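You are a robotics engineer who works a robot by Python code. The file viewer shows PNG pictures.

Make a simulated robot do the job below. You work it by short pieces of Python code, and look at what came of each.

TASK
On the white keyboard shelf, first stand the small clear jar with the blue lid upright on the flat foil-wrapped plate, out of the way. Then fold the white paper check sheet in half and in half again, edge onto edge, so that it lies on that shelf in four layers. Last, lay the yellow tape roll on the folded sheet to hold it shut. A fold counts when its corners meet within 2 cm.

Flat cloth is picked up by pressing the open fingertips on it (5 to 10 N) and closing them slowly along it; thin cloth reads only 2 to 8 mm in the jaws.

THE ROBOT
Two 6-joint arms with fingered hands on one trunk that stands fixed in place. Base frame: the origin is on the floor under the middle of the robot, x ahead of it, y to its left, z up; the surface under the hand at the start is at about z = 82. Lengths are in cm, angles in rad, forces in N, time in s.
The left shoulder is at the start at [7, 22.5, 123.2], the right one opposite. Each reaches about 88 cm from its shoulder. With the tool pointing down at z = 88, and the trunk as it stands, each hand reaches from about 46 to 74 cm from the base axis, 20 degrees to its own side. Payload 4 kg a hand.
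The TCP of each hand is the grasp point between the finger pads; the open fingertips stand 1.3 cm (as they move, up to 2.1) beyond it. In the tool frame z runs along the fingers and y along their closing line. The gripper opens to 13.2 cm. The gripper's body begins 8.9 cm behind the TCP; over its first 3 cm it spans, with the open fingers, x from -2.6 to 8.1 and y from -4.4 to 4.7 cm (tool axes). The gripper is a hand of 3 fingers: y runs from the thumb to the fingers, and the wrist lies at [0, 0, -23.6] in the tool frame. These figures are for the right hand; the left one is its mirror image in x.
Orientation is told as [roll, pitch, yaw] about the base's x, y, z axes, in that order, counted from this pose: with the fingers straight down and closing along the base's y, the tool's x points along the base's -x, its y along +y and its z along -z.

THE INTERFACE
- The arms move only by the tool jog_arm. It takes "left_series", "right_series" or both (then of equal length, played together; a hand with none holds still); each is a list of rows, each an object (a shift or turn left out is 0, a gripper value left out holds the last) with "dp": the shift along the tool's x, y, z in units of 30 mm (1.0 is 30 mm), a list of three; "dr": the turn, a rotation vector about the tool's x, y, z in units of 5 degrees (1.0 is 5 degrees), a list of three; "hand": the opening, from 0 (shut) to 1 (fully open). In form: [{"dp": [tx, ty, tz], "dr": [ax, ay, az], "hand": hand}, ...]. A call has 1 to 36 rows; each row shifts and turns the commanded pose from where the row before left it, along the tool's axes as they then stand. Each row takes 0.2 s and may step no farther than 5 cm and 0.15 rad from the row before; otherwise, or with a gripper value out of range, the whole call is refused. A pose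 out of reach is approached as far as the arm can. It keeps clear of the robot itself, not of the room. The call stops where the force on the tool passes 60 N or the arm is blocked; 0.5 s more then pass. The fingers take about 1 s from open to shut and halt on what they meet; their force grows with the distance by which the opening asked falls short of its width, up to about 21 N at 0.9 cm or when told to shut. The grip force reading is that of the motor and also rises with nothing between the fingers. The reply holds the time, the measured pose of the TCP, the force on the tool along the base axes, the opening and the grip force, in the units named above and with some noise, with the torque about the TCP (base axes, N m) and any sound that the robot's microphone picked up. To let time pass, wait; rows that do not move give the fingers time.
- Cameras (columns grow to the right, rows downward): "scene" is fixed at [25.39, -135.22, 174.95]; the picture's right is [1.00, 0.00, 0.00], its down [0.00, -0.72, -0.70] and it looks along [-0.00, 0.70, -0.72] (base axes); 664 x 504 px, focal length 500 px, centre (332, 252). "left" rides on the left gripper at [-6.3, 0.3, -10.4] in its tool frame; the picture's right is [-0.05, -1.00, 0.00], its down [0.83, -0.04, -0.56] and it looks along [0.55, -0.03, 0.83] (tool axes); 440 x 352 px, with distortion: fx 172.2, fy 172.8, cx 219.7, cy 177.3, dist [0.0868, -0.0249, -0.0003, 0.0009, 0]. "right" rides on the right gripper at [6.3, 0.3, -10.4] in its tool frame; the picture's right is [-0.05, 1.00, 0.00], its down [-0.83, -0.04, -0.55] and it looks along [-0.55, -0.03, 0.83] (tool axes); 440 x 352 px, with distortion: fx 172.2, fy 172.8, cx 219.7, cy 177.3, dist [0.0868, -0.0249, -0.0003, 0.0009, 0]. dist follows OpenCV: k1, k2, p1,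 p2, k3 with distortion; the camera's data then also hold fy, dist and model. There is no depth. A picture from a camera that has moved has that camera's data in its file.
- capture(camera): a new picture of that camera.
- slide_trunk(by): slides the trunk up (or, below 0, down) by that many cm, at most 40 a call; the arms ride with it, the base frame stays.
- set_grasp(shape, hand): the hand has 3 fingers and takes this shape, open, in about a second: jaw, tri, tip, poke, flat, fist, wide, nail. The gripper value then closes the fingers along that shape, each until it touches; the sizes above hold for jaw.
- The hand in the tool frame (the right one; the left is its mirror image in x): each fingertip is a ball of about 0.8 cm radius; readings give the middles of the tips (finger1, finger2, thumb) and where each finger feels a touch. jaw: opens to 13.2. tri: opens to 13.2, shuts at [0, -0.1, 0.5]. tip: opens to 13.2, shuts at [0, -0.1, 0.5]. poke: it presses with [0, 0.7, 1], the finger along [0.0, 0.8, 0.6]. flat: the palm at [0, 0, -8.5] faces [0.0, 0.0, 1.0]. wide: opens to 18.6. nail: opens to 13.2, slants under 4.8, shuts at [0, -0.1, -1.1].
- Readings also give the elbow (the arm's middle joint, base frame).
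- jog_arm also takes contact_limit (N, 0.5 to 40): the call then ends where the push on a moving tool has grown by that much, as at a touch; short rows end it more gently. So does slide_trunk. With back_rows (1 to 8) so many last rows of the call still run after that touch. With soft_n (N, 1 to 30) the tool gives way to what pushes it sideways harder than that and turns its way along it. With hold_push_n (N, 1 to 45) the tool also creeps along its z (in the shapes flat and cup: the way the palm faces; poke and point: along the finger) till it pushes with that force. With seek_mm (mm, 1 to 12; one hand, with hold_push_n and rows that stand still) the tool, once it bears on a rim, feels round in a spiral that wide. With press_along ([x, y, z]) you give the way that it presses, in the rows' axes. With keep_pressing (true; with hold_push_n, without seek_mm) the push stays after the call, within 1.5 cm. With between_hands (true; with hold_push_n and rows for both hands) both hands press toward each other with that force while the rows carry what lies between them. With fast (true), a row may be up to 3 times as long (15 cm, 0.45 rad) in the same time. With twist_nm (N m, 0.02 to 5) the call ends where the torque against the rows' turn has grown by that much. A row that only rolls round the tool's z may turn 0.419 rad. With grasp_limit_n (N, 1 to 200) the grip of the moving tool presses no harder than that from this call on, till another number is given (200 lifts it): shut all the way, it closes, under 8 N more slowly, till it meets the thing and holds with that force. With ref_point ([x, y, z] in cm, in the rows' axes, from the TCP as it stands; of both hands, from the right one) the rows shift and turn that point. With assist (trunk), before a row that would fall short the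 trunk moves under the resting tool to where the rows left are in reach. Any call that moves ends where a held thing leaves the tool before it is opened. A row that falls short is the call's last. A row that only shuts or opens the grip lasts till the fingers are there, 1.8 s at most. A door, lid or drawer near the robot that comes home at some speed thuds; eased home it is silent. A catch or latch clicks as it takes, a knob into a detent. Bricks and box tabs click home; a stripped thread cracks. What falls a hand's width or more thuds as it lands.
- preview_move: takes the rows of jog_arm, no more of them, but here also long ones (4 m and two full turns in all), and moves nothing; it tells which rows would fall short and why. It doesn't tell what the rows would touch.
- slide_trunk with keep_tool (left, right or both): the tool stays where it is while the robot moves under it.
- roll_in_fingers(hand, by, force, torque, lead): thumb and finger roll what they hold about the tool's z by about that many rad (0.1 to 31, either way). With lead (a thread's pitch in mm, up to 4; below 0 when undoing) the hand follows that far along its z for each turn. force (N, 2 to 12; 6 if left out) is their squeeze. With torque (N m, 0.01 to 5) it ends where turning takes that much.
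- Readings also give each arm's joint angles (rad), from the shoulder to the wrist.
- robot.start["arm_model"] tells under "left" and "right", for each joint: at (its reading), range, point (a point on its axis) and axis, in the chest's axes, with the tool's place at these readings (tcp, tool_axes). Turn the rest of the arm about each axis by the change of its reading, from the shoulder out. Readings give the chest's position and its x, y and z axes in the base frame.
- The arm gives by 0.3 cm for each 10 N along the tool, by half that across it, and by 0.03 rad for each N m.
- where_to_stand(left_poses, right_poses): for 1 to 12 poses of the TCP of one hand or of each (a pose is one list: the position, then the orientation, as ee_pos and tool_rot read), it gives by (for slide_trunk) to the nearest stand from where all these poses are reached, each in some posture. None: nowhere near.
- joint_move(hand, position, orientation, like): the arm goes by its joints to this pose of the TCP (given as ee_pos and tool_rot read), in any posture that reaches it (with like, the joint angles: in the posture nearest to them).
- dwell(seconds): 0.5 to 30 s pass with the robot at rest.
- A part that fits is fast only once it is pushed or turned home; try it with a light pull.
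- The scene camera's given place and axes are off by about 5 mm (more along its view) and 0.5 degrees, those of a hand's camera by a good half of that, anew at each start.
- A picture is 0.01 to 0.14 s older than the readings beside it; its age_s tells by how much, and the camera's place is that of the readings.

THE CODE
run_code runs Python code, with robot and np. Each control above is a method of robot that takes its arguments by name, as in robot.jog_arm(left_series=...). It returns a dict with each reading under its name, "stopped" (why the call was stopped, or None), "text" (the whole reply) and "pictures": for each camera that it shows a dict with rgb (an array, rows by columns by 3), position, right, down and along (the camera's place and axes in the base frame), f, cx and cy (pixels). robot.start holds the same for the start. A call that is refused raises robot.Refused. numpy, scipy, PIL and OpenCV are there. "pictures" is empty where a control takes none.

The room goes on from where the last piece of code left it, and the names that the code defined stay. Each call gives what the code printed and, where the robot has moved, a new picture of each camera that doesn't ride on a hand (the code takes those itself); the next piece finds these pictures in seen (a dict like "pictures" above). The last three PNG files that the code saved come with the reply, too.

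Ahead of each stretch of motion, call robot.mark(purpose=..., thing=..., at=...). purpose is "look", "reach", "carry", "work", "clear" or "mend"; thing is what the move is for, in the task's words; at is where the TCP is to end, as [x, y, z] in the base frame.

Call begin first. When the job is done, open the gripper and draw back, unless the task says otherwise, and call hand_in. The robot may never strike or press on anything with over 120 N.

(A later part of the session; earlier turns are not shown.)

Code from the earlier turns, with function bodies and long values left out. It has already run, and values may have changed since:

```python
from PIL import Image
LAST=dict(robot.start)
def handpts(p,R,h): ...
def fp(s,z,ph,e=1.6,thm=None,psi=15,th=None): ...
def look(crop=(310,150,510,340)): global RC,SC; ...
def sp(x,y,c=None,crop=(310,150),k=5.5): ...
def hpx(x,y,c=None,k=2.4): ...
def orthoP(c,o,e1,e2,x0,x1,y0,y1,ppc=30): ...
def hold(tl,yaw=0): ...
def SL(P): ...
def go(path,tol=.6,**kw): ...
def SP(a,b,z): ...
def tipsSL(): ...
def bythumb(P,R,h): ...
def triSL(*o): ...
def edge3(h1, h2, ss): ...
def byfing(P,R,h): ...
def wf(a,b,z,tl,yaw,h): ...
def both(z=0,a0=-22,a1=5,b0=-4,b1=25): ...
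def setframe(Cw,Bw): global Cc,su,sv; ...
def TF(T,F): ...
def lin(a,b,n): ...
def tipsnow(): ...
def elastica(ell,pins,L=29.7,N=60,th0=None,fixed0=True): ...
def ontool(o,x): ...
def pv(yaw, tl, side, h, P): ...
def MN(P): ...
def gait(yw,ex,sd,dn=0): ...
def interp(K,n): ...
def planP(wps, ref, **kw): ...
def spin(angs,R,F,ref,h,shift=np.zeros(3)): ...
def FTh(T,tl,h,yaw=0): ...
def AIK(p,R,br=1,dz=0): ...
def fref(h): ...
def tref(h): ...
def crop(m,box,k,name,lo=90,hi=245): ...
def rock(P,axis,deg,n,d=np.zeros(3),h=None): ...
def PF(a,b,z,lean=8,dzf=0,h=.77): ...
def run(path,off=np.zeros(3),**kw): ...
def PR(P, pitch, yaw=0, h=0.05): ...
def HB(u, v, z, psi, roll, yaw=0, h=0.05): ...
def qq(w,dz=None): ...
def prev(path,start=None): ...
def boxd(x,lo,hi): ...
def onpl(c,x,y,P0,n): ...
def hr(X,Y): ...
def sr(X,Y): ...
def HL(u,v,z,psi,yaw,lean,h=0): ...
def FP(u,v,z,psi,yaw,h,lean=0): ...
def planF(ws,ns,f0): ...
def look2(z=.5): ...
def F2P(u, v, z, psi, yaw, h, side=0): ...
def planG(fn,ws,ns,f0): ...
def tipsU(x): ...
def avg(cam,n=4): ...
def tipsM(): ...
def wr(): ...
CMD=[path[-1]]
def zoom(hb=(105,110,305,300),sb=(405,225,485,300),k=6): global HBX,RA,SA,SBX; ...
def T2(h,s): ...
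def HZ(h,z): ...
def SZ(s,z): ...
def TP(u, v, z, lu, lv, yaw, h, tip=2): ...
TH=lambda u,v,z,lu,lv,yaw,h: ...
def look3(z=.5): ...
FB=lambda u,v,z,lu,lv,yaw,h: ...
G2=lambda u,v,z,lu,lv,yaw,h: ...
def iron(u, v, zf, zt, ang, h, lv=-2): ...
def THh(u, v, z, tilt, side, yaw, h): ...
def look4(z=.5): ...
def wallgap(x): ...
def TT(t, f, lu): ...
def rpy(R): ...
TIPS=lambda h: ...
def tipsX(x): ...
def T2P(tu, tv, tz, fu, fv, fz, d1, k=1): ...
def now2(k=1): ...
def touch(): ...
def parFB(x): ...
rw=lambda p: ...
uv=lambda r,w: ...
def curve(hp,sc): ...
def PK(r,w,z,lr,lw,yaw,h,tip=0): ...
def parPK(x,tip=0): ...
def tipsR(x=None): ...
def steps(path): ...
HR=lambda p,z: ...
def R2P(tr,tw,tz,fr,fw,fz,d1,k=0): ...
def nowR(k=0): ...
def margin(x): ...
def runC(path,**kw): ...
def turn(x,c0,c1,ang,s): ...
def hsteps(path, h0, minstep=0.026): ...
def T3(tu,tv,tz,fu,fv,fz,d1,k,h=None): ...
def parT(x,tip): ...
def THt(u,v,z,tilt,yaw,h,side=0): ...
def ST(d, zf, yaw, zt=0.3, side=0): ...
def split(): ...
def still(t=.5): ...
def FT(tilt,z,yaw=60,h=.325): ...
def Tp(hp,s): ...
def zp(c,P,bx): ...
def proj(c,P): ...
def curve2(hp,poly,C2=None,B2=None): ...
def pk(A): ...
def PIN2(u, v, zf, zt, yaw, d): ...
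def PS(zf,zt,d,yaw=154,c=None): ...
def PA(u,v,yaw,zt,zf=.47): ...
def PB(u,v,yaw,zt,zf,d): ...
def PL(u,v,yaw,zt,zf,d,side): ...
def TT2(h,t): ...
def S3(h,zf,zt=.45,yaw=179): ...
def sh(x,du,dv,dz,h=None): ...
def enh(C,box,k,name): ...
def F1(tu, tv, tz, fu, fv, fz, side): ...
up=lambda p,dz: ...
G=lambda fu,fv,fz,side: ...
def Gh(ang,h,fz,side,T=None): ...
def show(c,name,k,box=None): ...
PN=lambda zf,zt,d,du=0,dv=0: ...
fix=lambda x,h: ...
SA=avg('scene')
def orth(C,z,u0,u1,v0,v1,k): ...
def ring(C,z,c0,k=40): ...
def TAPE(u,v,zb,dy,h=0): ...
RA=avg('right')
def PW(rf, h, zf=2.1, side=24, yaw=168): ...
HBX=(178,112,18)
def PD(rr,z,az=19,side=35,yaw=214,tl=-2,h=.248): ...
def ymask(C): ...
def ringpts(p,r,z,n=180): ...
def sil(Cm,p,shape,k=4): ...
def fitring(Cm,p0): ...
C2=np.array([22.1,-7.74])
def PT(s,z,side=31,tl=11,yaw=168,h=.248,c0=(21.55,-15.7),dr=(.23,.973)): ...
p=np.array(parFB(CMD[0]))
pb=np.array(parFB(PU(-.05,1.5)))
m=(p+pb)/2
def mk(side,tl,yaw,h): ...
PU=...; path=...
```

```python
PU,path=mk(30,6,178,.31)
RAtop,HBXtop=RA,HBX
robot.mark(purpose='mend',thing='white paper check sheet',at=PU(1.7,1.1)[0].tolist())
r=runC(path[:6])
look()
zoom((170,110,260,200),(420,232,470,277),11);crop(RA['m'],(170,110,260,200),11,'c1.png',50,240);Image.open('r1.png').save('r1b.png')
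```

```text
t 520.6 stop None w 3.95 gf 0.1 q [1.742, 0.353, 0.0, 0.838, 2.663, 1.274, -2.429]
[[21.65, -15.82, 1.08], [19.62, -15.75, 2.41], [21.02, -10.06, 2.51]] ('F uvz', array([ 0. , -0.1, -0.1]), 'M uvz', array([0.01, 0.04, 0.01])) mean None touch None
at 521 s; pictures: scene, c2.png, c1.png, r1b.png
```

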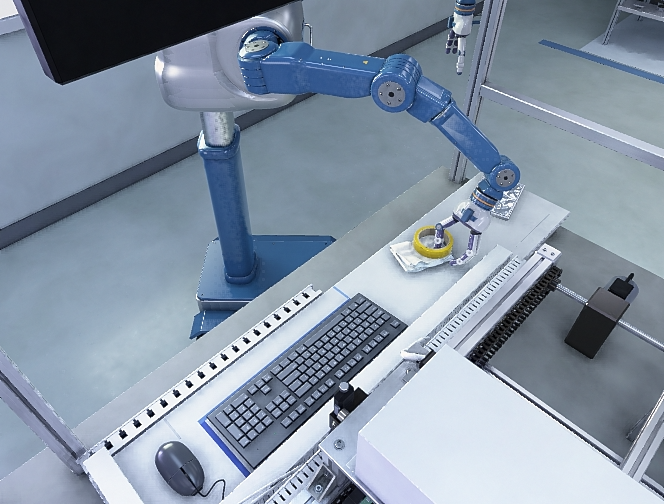

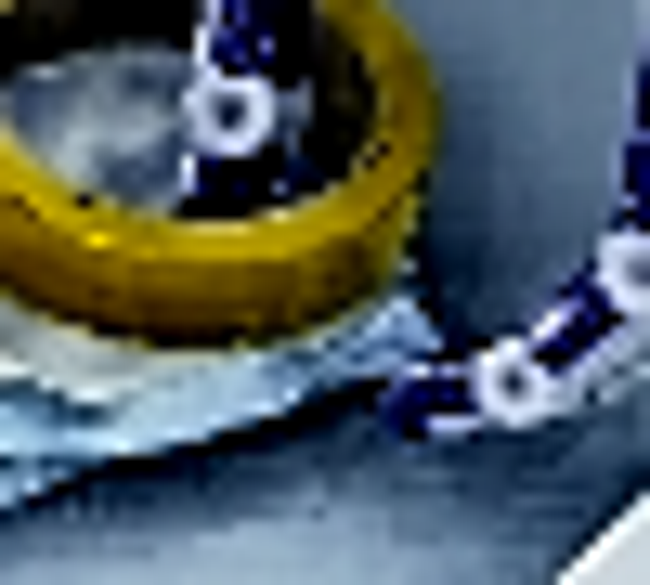

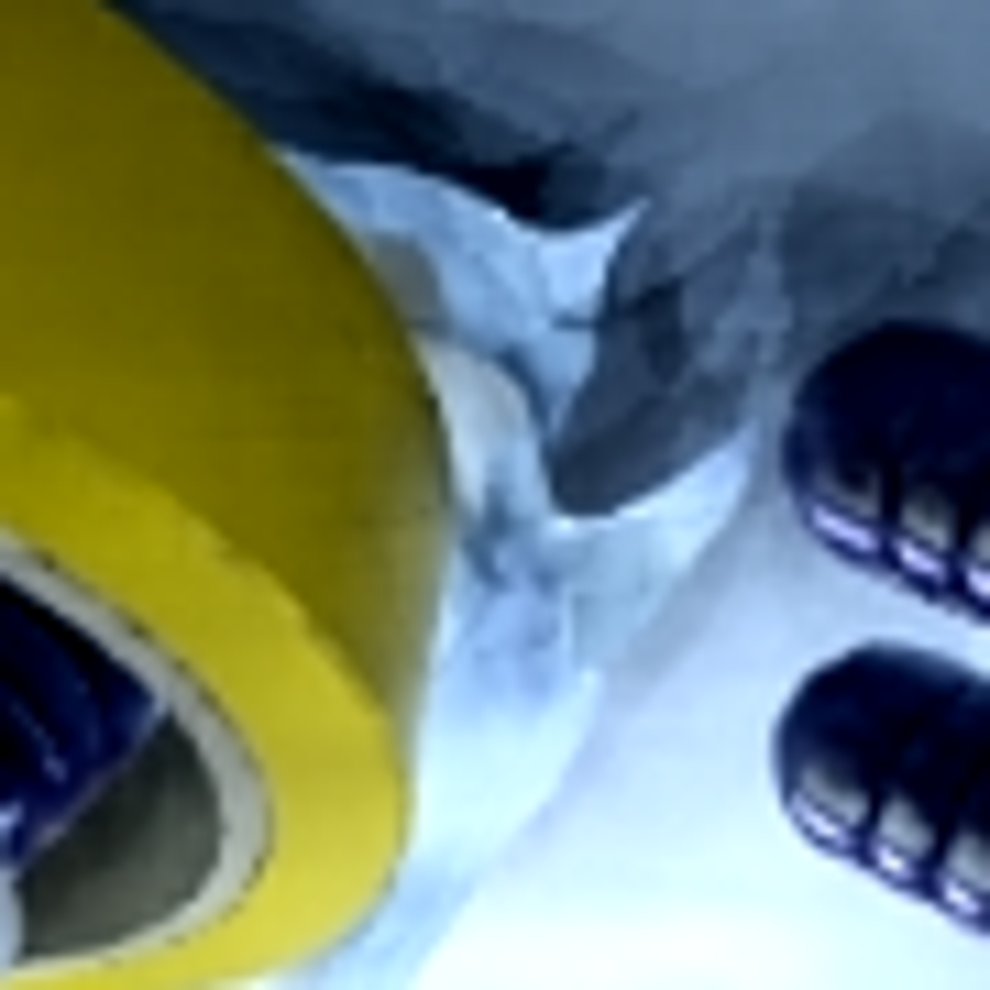

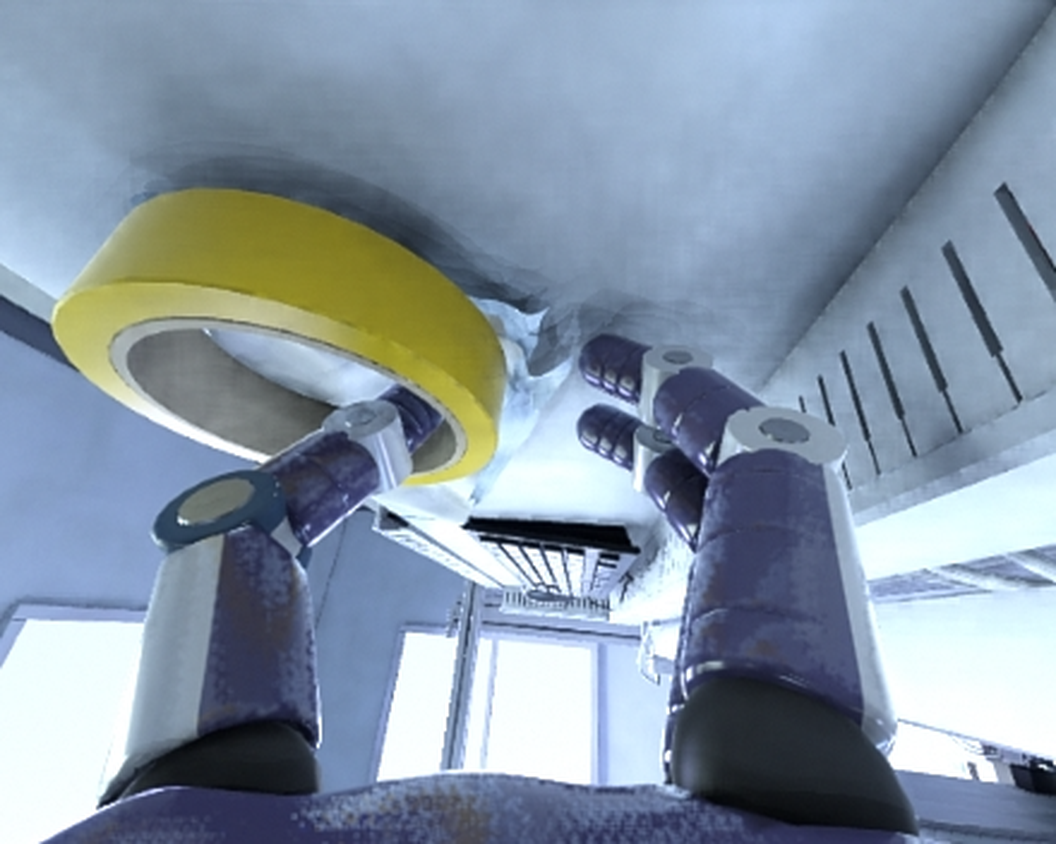

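```python
for n,h,t in [('A',(648,200),(548,188)),('A1',(412,243),(355,250)),('D',(520,385),(465,385)),('crest',(580,525),(530,485)),('Dp',(755,420),(675,370))]: print(n,TT2(h,t))
r=runC([PU(.45,1.15),PU(.85,1.15),PU(1.15,1.15)])
look()
zoom((170,110,260,200),(420,232,470,277),11);crop(RA['m'],(170,110,260,200),11,'c1.png',50,240);Image.open('r1.png').save('r1b.png')
```

```text
A ([23.27, -14.12, 0.46], 0.04)
A1 ([23.67, -12.87, 1.11], 0.06)
D ([22.41, -13.29, 1.15], 0.01)
crest ([22.25, -13.7, 2.06], 0.01)
Dp ([22.2, -14.76, 1.25], 0.01)
t 521.6 stop None w 3.98 gf 0.0 q [1.777, 0.346, 0.0, 0.915, 2.649, 1.241, -2.396]
[[21.89, -14.73, 0.96], [19.86, -14.66, 2.29], [21.26, -8.97, 2.4]] ('F uvz', array([ 0.1, -0.4,  1.1]), 'M uvz', array([-0.02, -0.01, -0.06])) mean None touch None
at 522 s; pictures: scene, c2.png, c1.png, r1b.png
```

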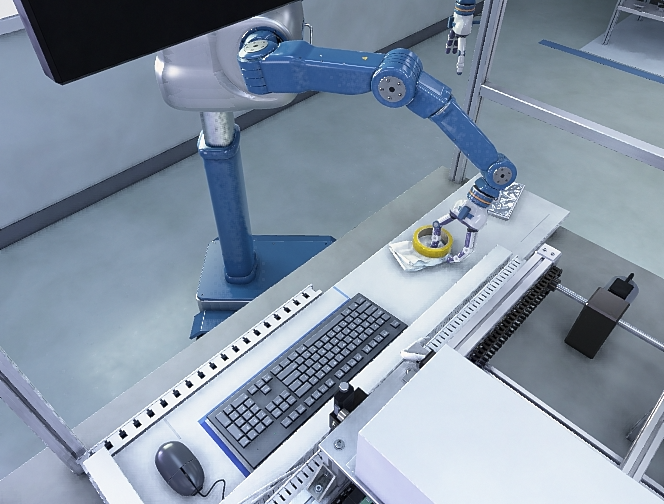

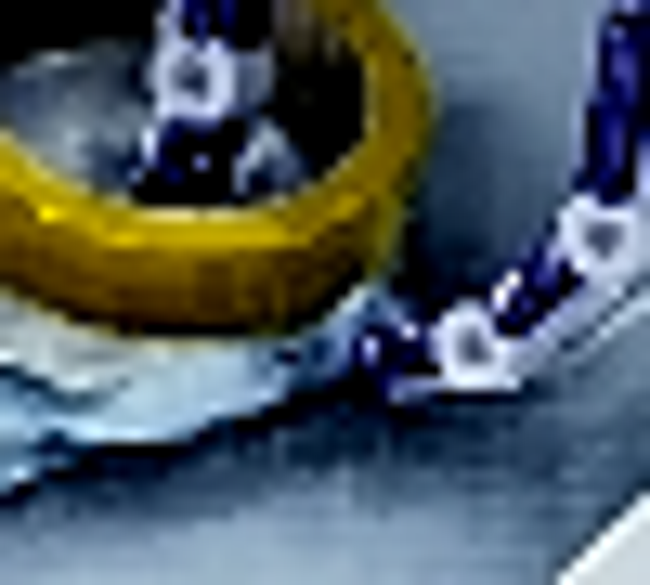

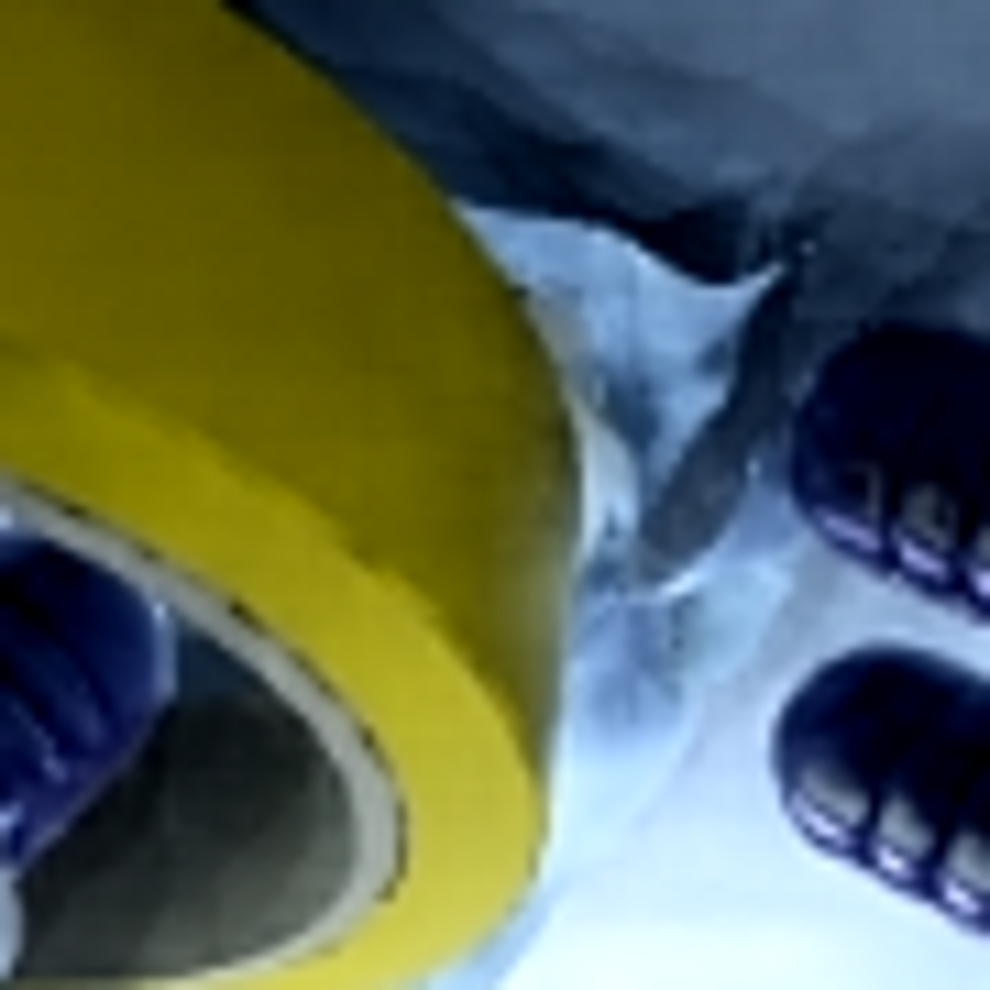

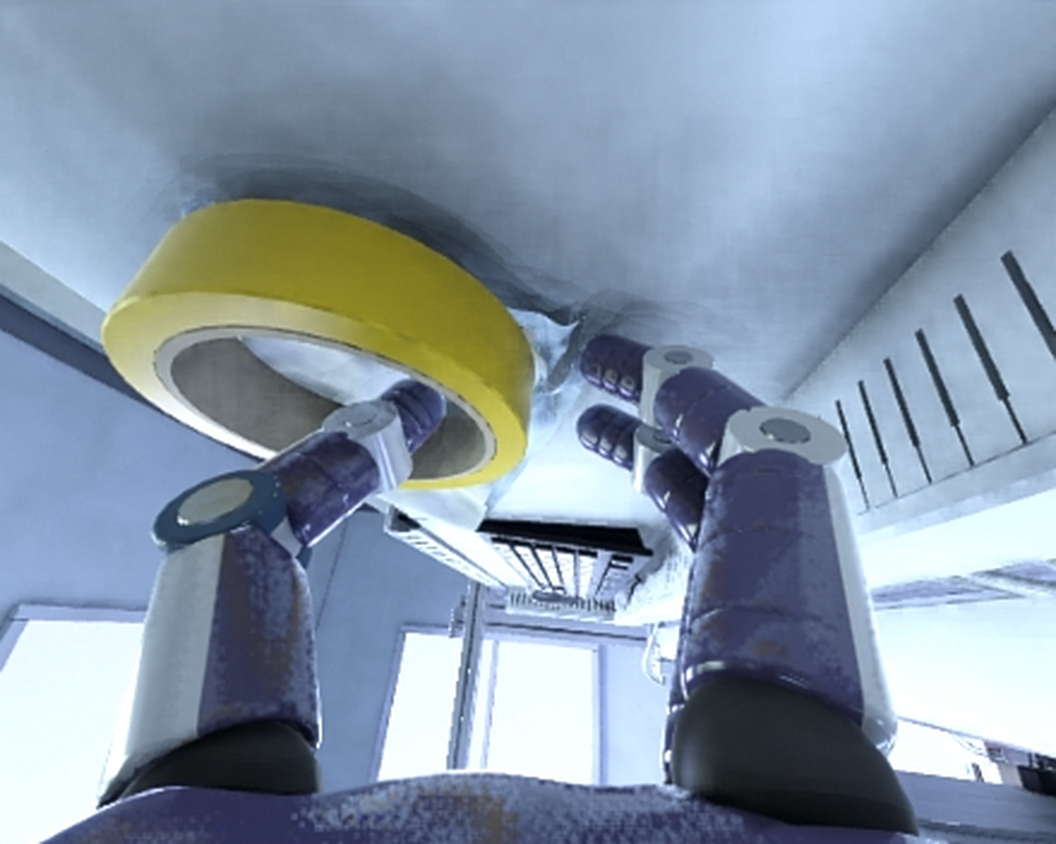

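```python
print(fitring(RA,np.array([22.1,-7.7,1.1,0,0])))
r=runC([PU(1.5,1.25),PU(1.85,1.3)])
look()
zoom((180,115,270,205),(420,232,470,277),11);crop(RA['m'],(180,115,270,205),11,'c1.png',50,240);Image.open('r1.png').save('r1b.png')
print(fitring(RA,np.array([22.1,-7.7,1.1,0,0])))
```

```text
(array([22.2 , -7.46,  1.28,  1.45, -0.85]), 456)
t 522.4 stop None w 3.98 gf 0.1 q [1.805, 0.342, 0.0, 0.969, 2.637, 1.22, -2.365]
[[22.02, -14.1, 1.18], [20.0, -14.02, 2.51], [21.44, -8.34, 2.6]] ('F uvz', array([-0.4, -0.4, -0.3]), 'M uvz', array([-0.  , -0.03, -0.02])) mean None touch None
(array([22.04, -7.34,  1.11,  1.72,  0.63]), 578)
at 522 s; pictures: scene, c2.png, c1.png, r1b.png
```

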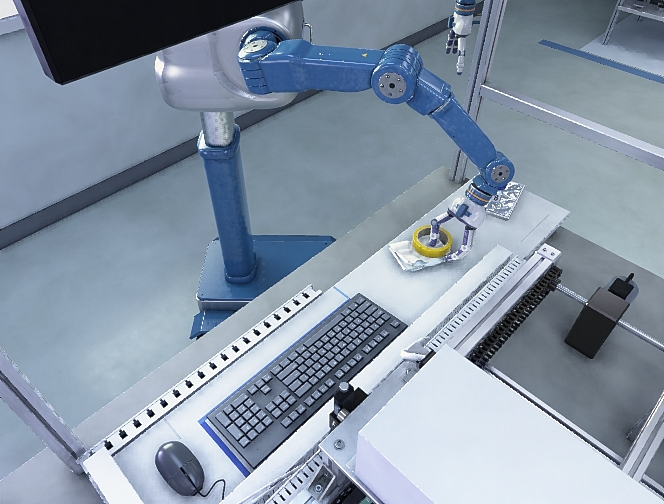

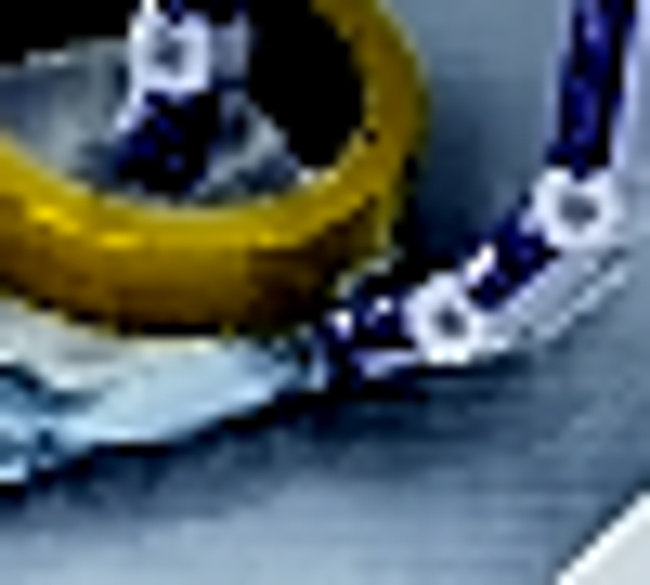

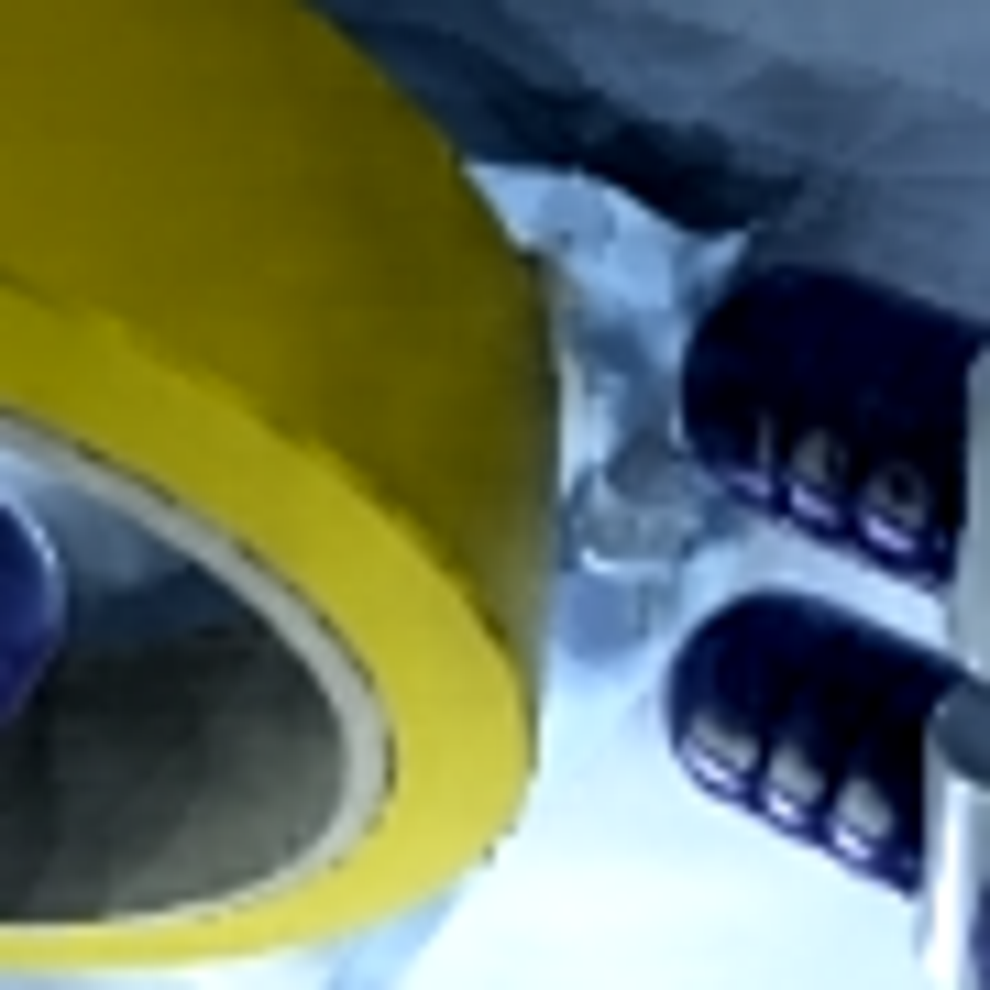

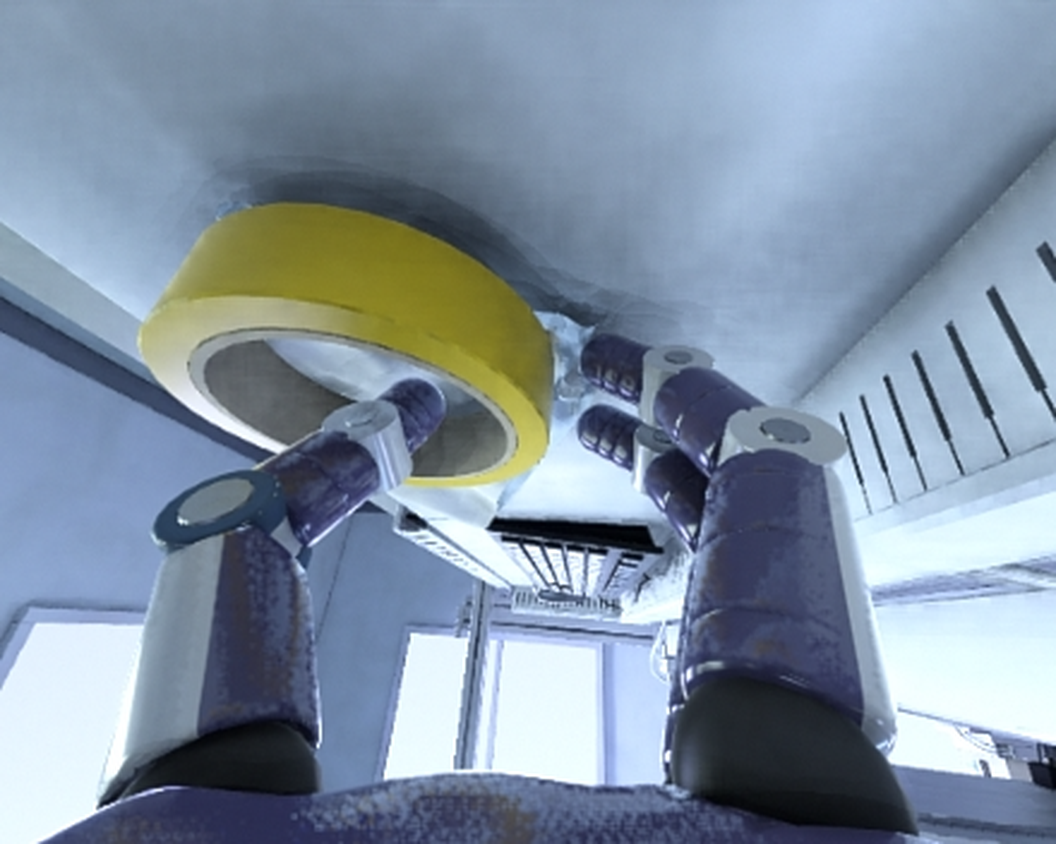

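```python
HBX=(218,126,20);crop(RA['m'],(218,126,262,180),20,'c1.png',60,240);enh(RA,(222,128,256,176),20,'e1.png');enh(SA,(436,242,462,268),28,'e3.png')
```

```text
at 522 s; pictures: c1.png, e1.png, e3.png
```

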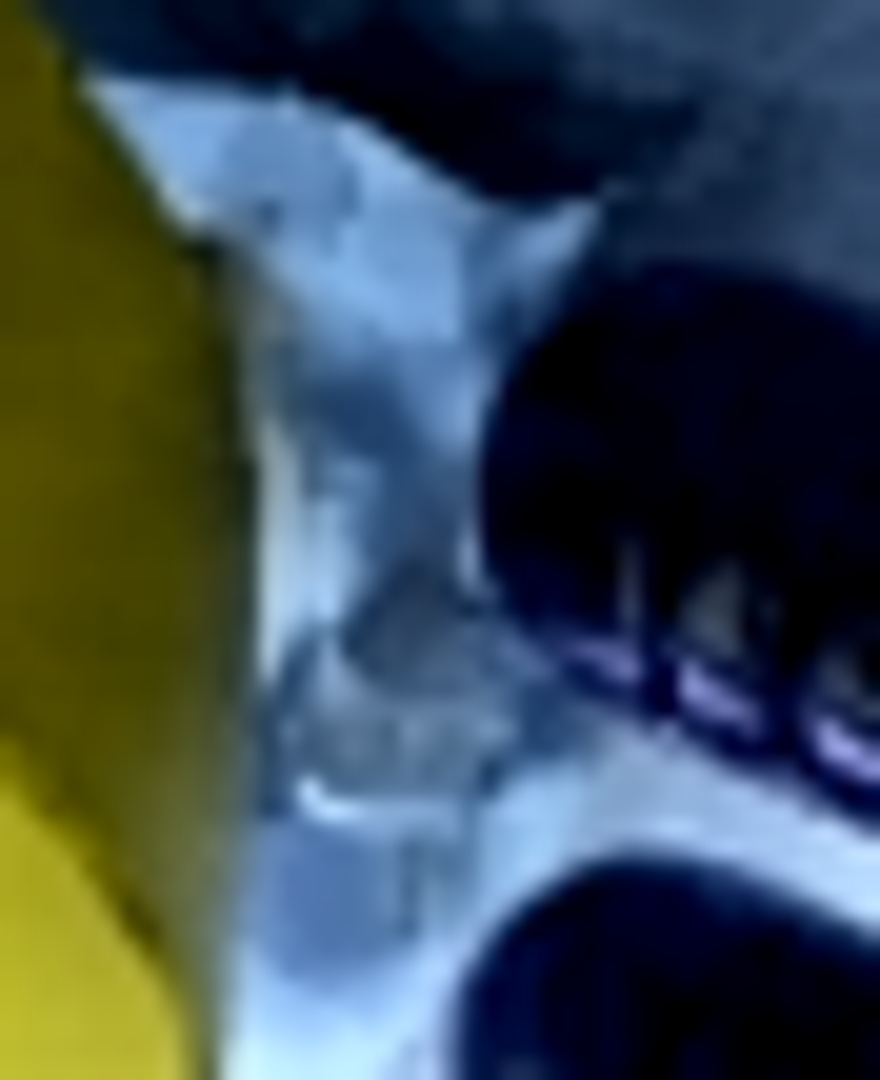

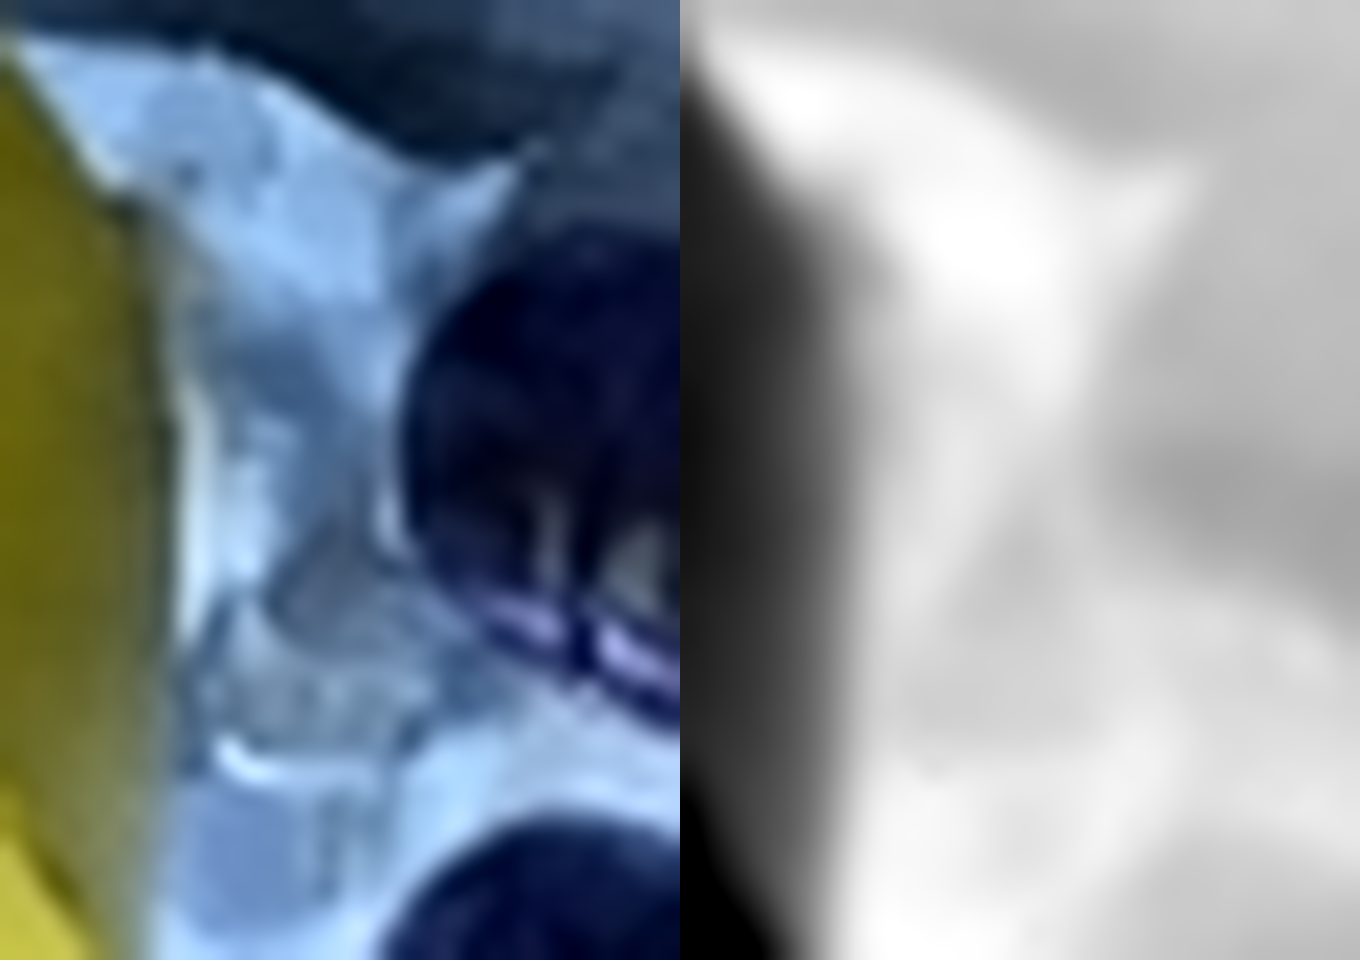

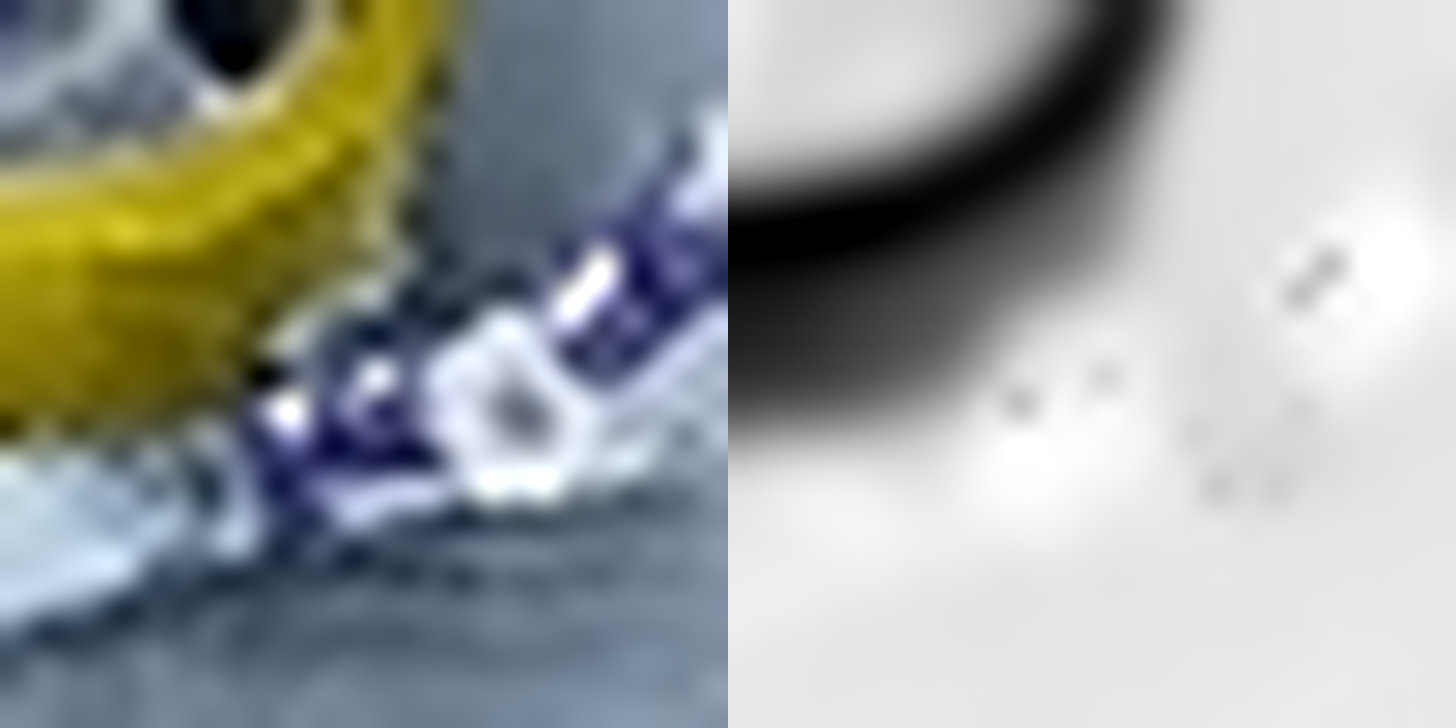

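```python
x=PU(1.85,1.3)
path=[sh(x,0,0,.15,.25),sh(x,-.02,-.15,.3,.18),sh(x,-.05,-.35,.38,.11),sh(x,-.05,-.4,.38,0)]
print([margin(x)[0] for x in path])
r=runC(path,grasp_limit_n=6)
still(.6)
look()
zoom((180,115,270,205),(420,232,470,277),11);crop(RA['m'],(180,115,270,205),11,'c1.png',50,240);Image.open('r1.png').save('r1b.png')
print(LAST['right_grasp_force'],touch(),fitring(RA,np.array([22.1,-7.5,1.1,0,0])))
```

```text
[0.23, 0.23, 0.23, 0.23]
t 525.1 stop None w 0.54 gf 5.5 q [1.803, 0.344, 0.0, 0.949, 2.641, 1.236, -2.377]
[[22.17, -12.07, 1.98], [20.16, -11.96, 3.17], [21.39, -9.54, 2.9]] ('F uvz', array([ 0.5, -0.5, -0.2]), 'M uvz', array([-0.04, -0.02,  0.01])) mean None touch [-, [-1.01, -0.09, 0.45], [0.01, -1.31, 0.4]]
t 525.7 w 0.54 [[1.22, 0.66, 0.54], [-1.12, 0.55, 0.52], [0.08, -1.9, 0.44]]
[[22.18, -12.06, 1.98], [20.16, -11.95, 3.17], [21.4, -9.53, 2.9]] ('F uvz', array([-0.3,  0. , -0.3]), 'M uvz', array([-0.06, -0.01,  0.  ])) fingers 2.4 thumb -2.3
6.2 [-, [-1.01, -0.09, 0.52], [-0.07, -1.3, 0.41]] (array([21.4 , -6.39,  1.35,  3.81, -0.88]), 348)
at 526 s; pictures: scene, c2.png, c1.png, r1b.png
```

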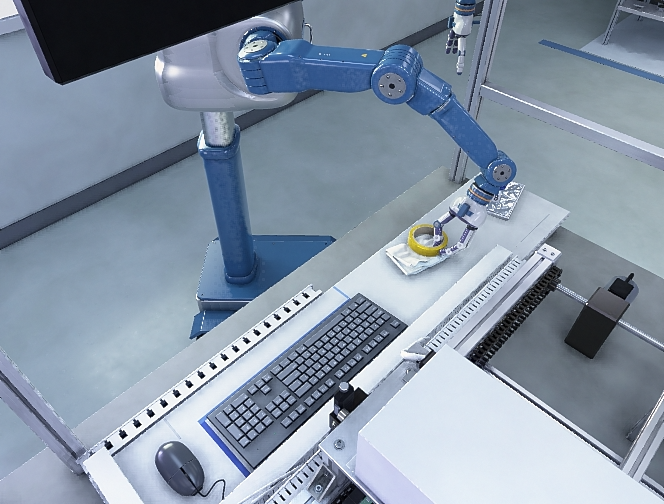

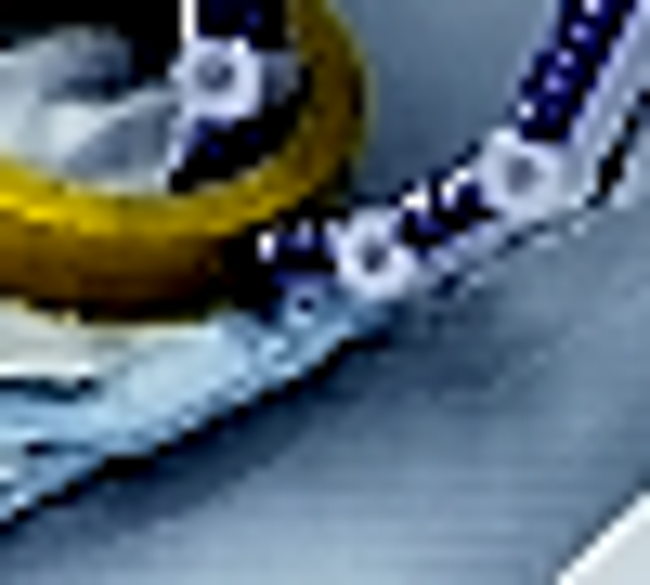

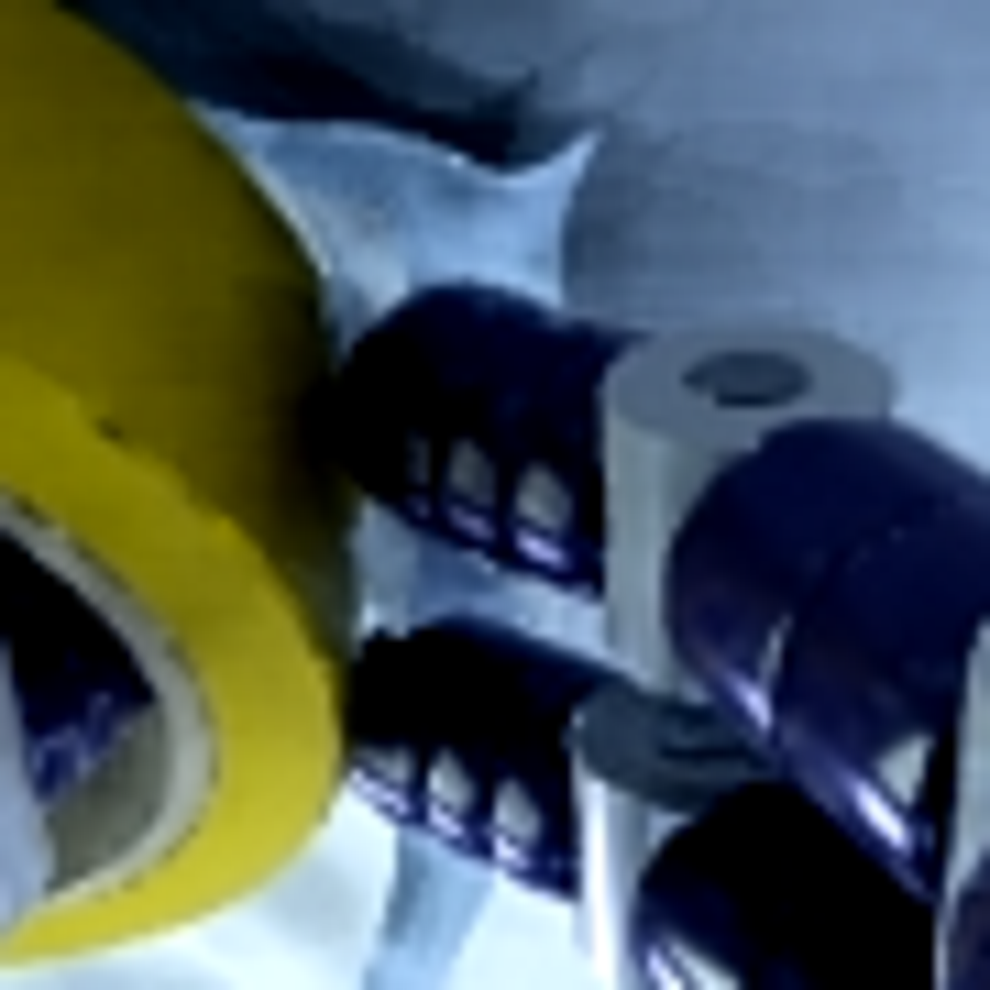

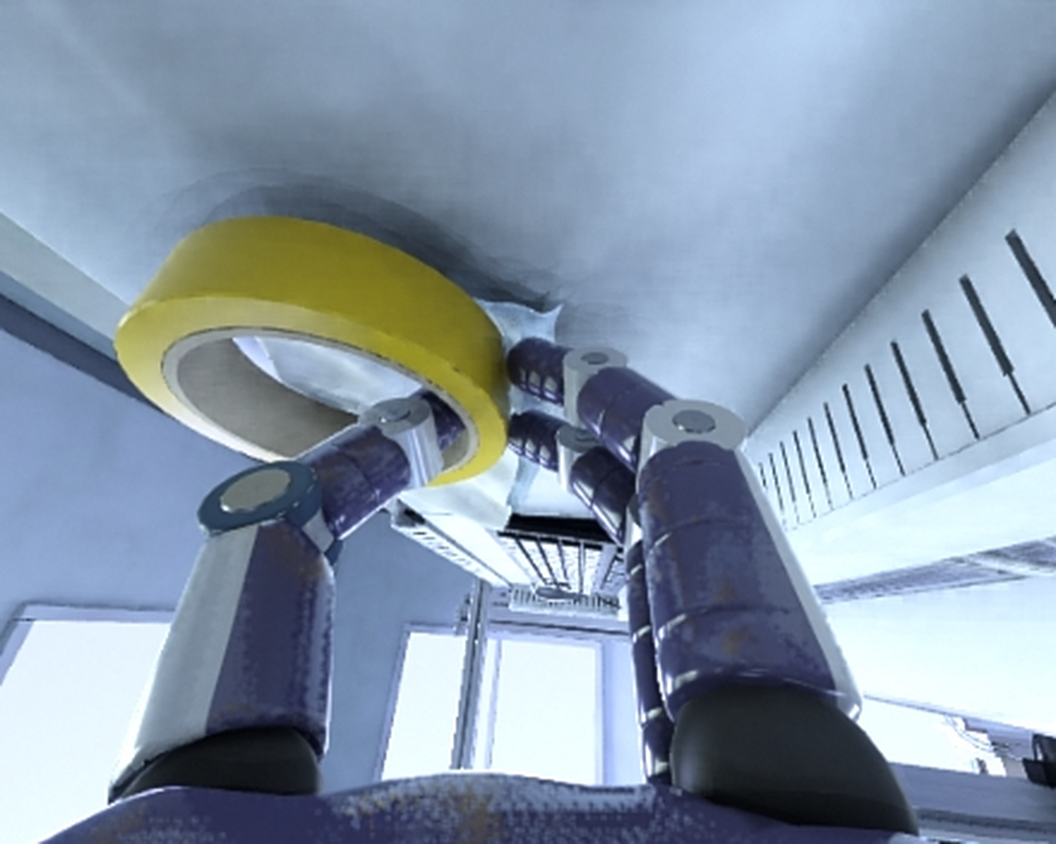

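```python
SA=avg('scene');Image.fromarray(orth(SA,1.0,6,32,-20,4,40)).save('o1.png')
HBX=(196,120,18);crop(RA['m'],(196,120,250,180),18,'c1.png',40,230);enh(SA,(432,238,458,266),26,'e3.png')
```

```text
at 526 s; pictures: o1.png, c1.png, e3.png
```

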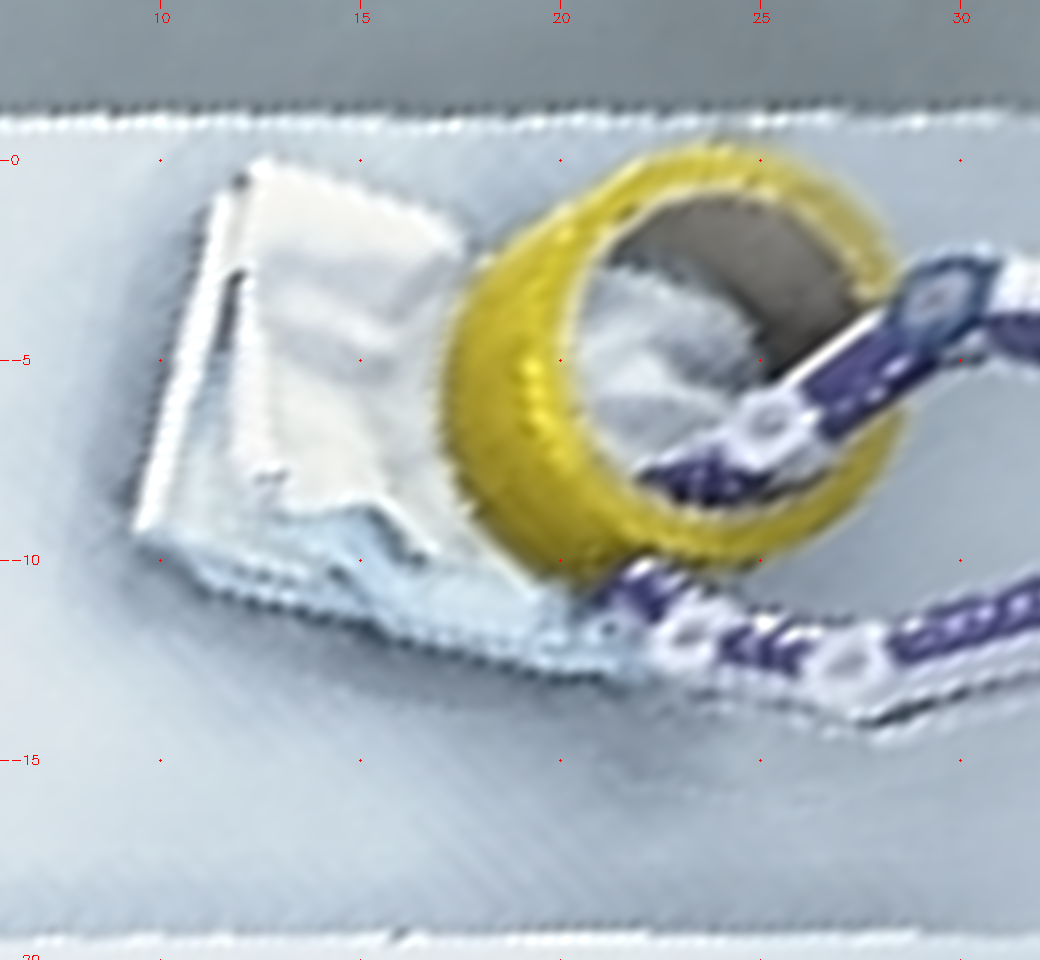

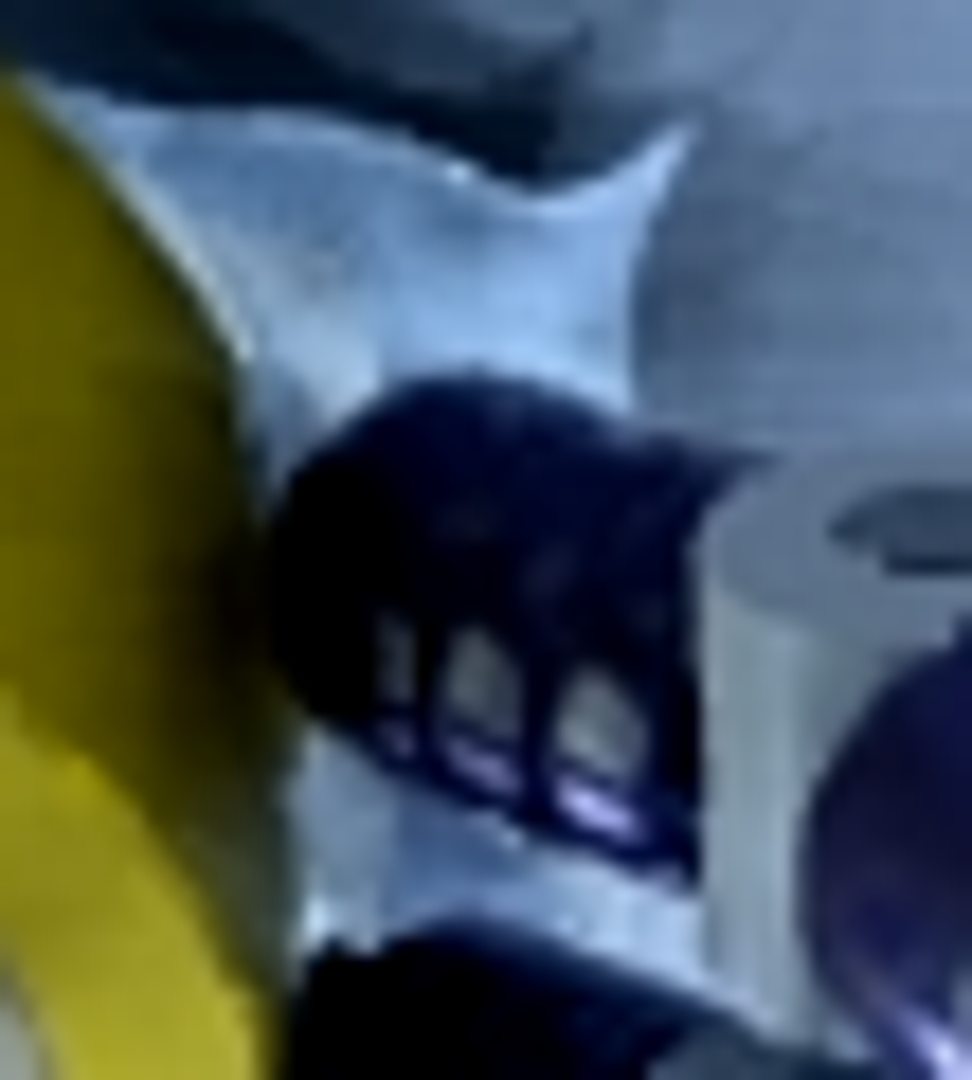

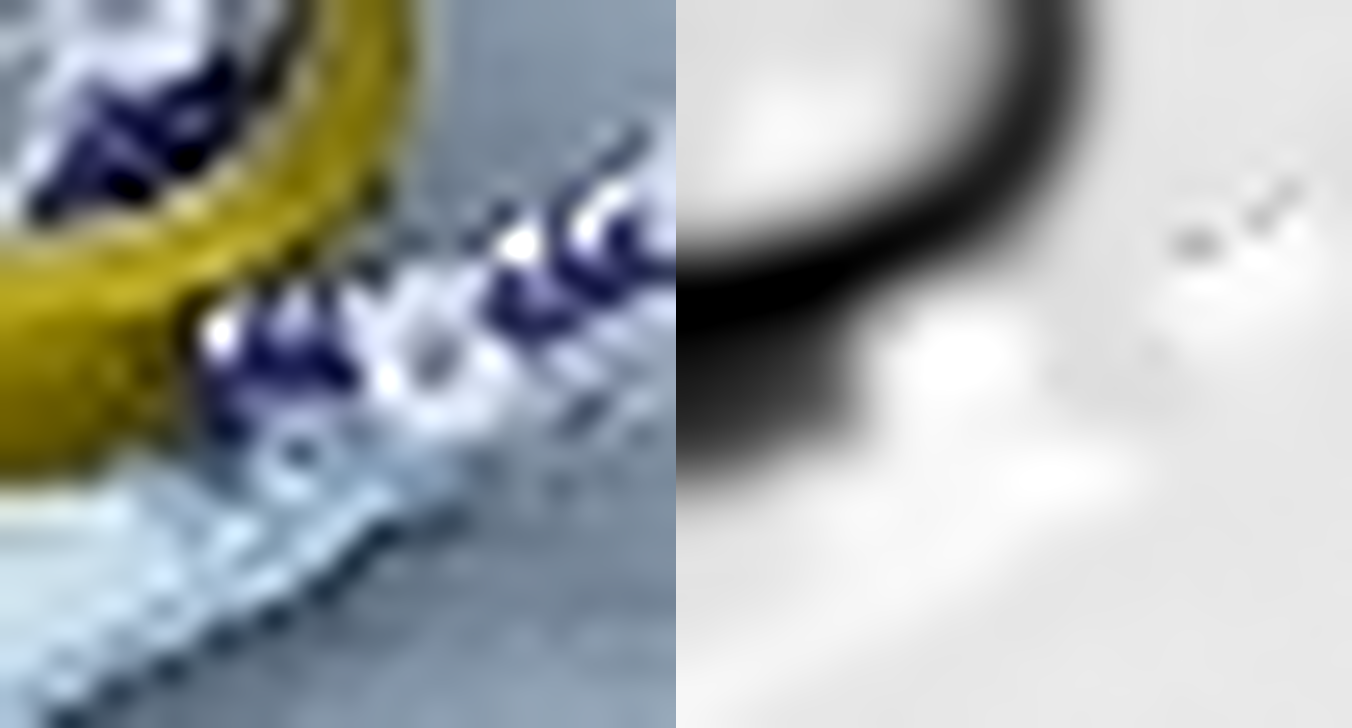

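```python
for n,h in [('A',(692,125)),('A1',(378,190)),('D',(247,360)),('Dedge',(130,190)),('loop',(330,925)),('loop2',(520,840))]:
    print(n,[HZ(h,z).tolist() for z in (.4,.8,1.2,1.6,2,2.4)])
enh(RA,(198,122,240,180),16,'e1.png')
```

```text
A [[23.0, -13.1], [23.4, -13.1], [23.9, -13.2], [24.3, -13.2], [24.7, -13.2], [25.2, -13.3]]
A1 [[22.6, -11.8], [23.1, -11.9], [23.6, -12.0], [24.0, -12.1], [24.5, -12.2], [24.9, -12.3]]
D [[21.6, -11.1], [22.1, -11.2], [22.6, -11.4], [23.1, -11.5], [23.6, -11.6], [24.1, -11.8]]
Dedge [[22.7, -10.8], [23.1, -11.0], [23.6, -11.1], [24.0, -11.2], [24.5, -11.4], [24.9, -11.5]]
loop [[16.4, -10.7], [17.2, -10.9], [17.9, -11.0], [18.7, -11.2], [19.4, -11.3], [20.2, -11.5]]
loop2 [[17.4, -11.9], [18.2, -12.0], [18.9, -12.1], [19.6, -12.2], [20.3, -12.3], [21.0, -12.4]]
at 526 s; pictures: e1.png
```

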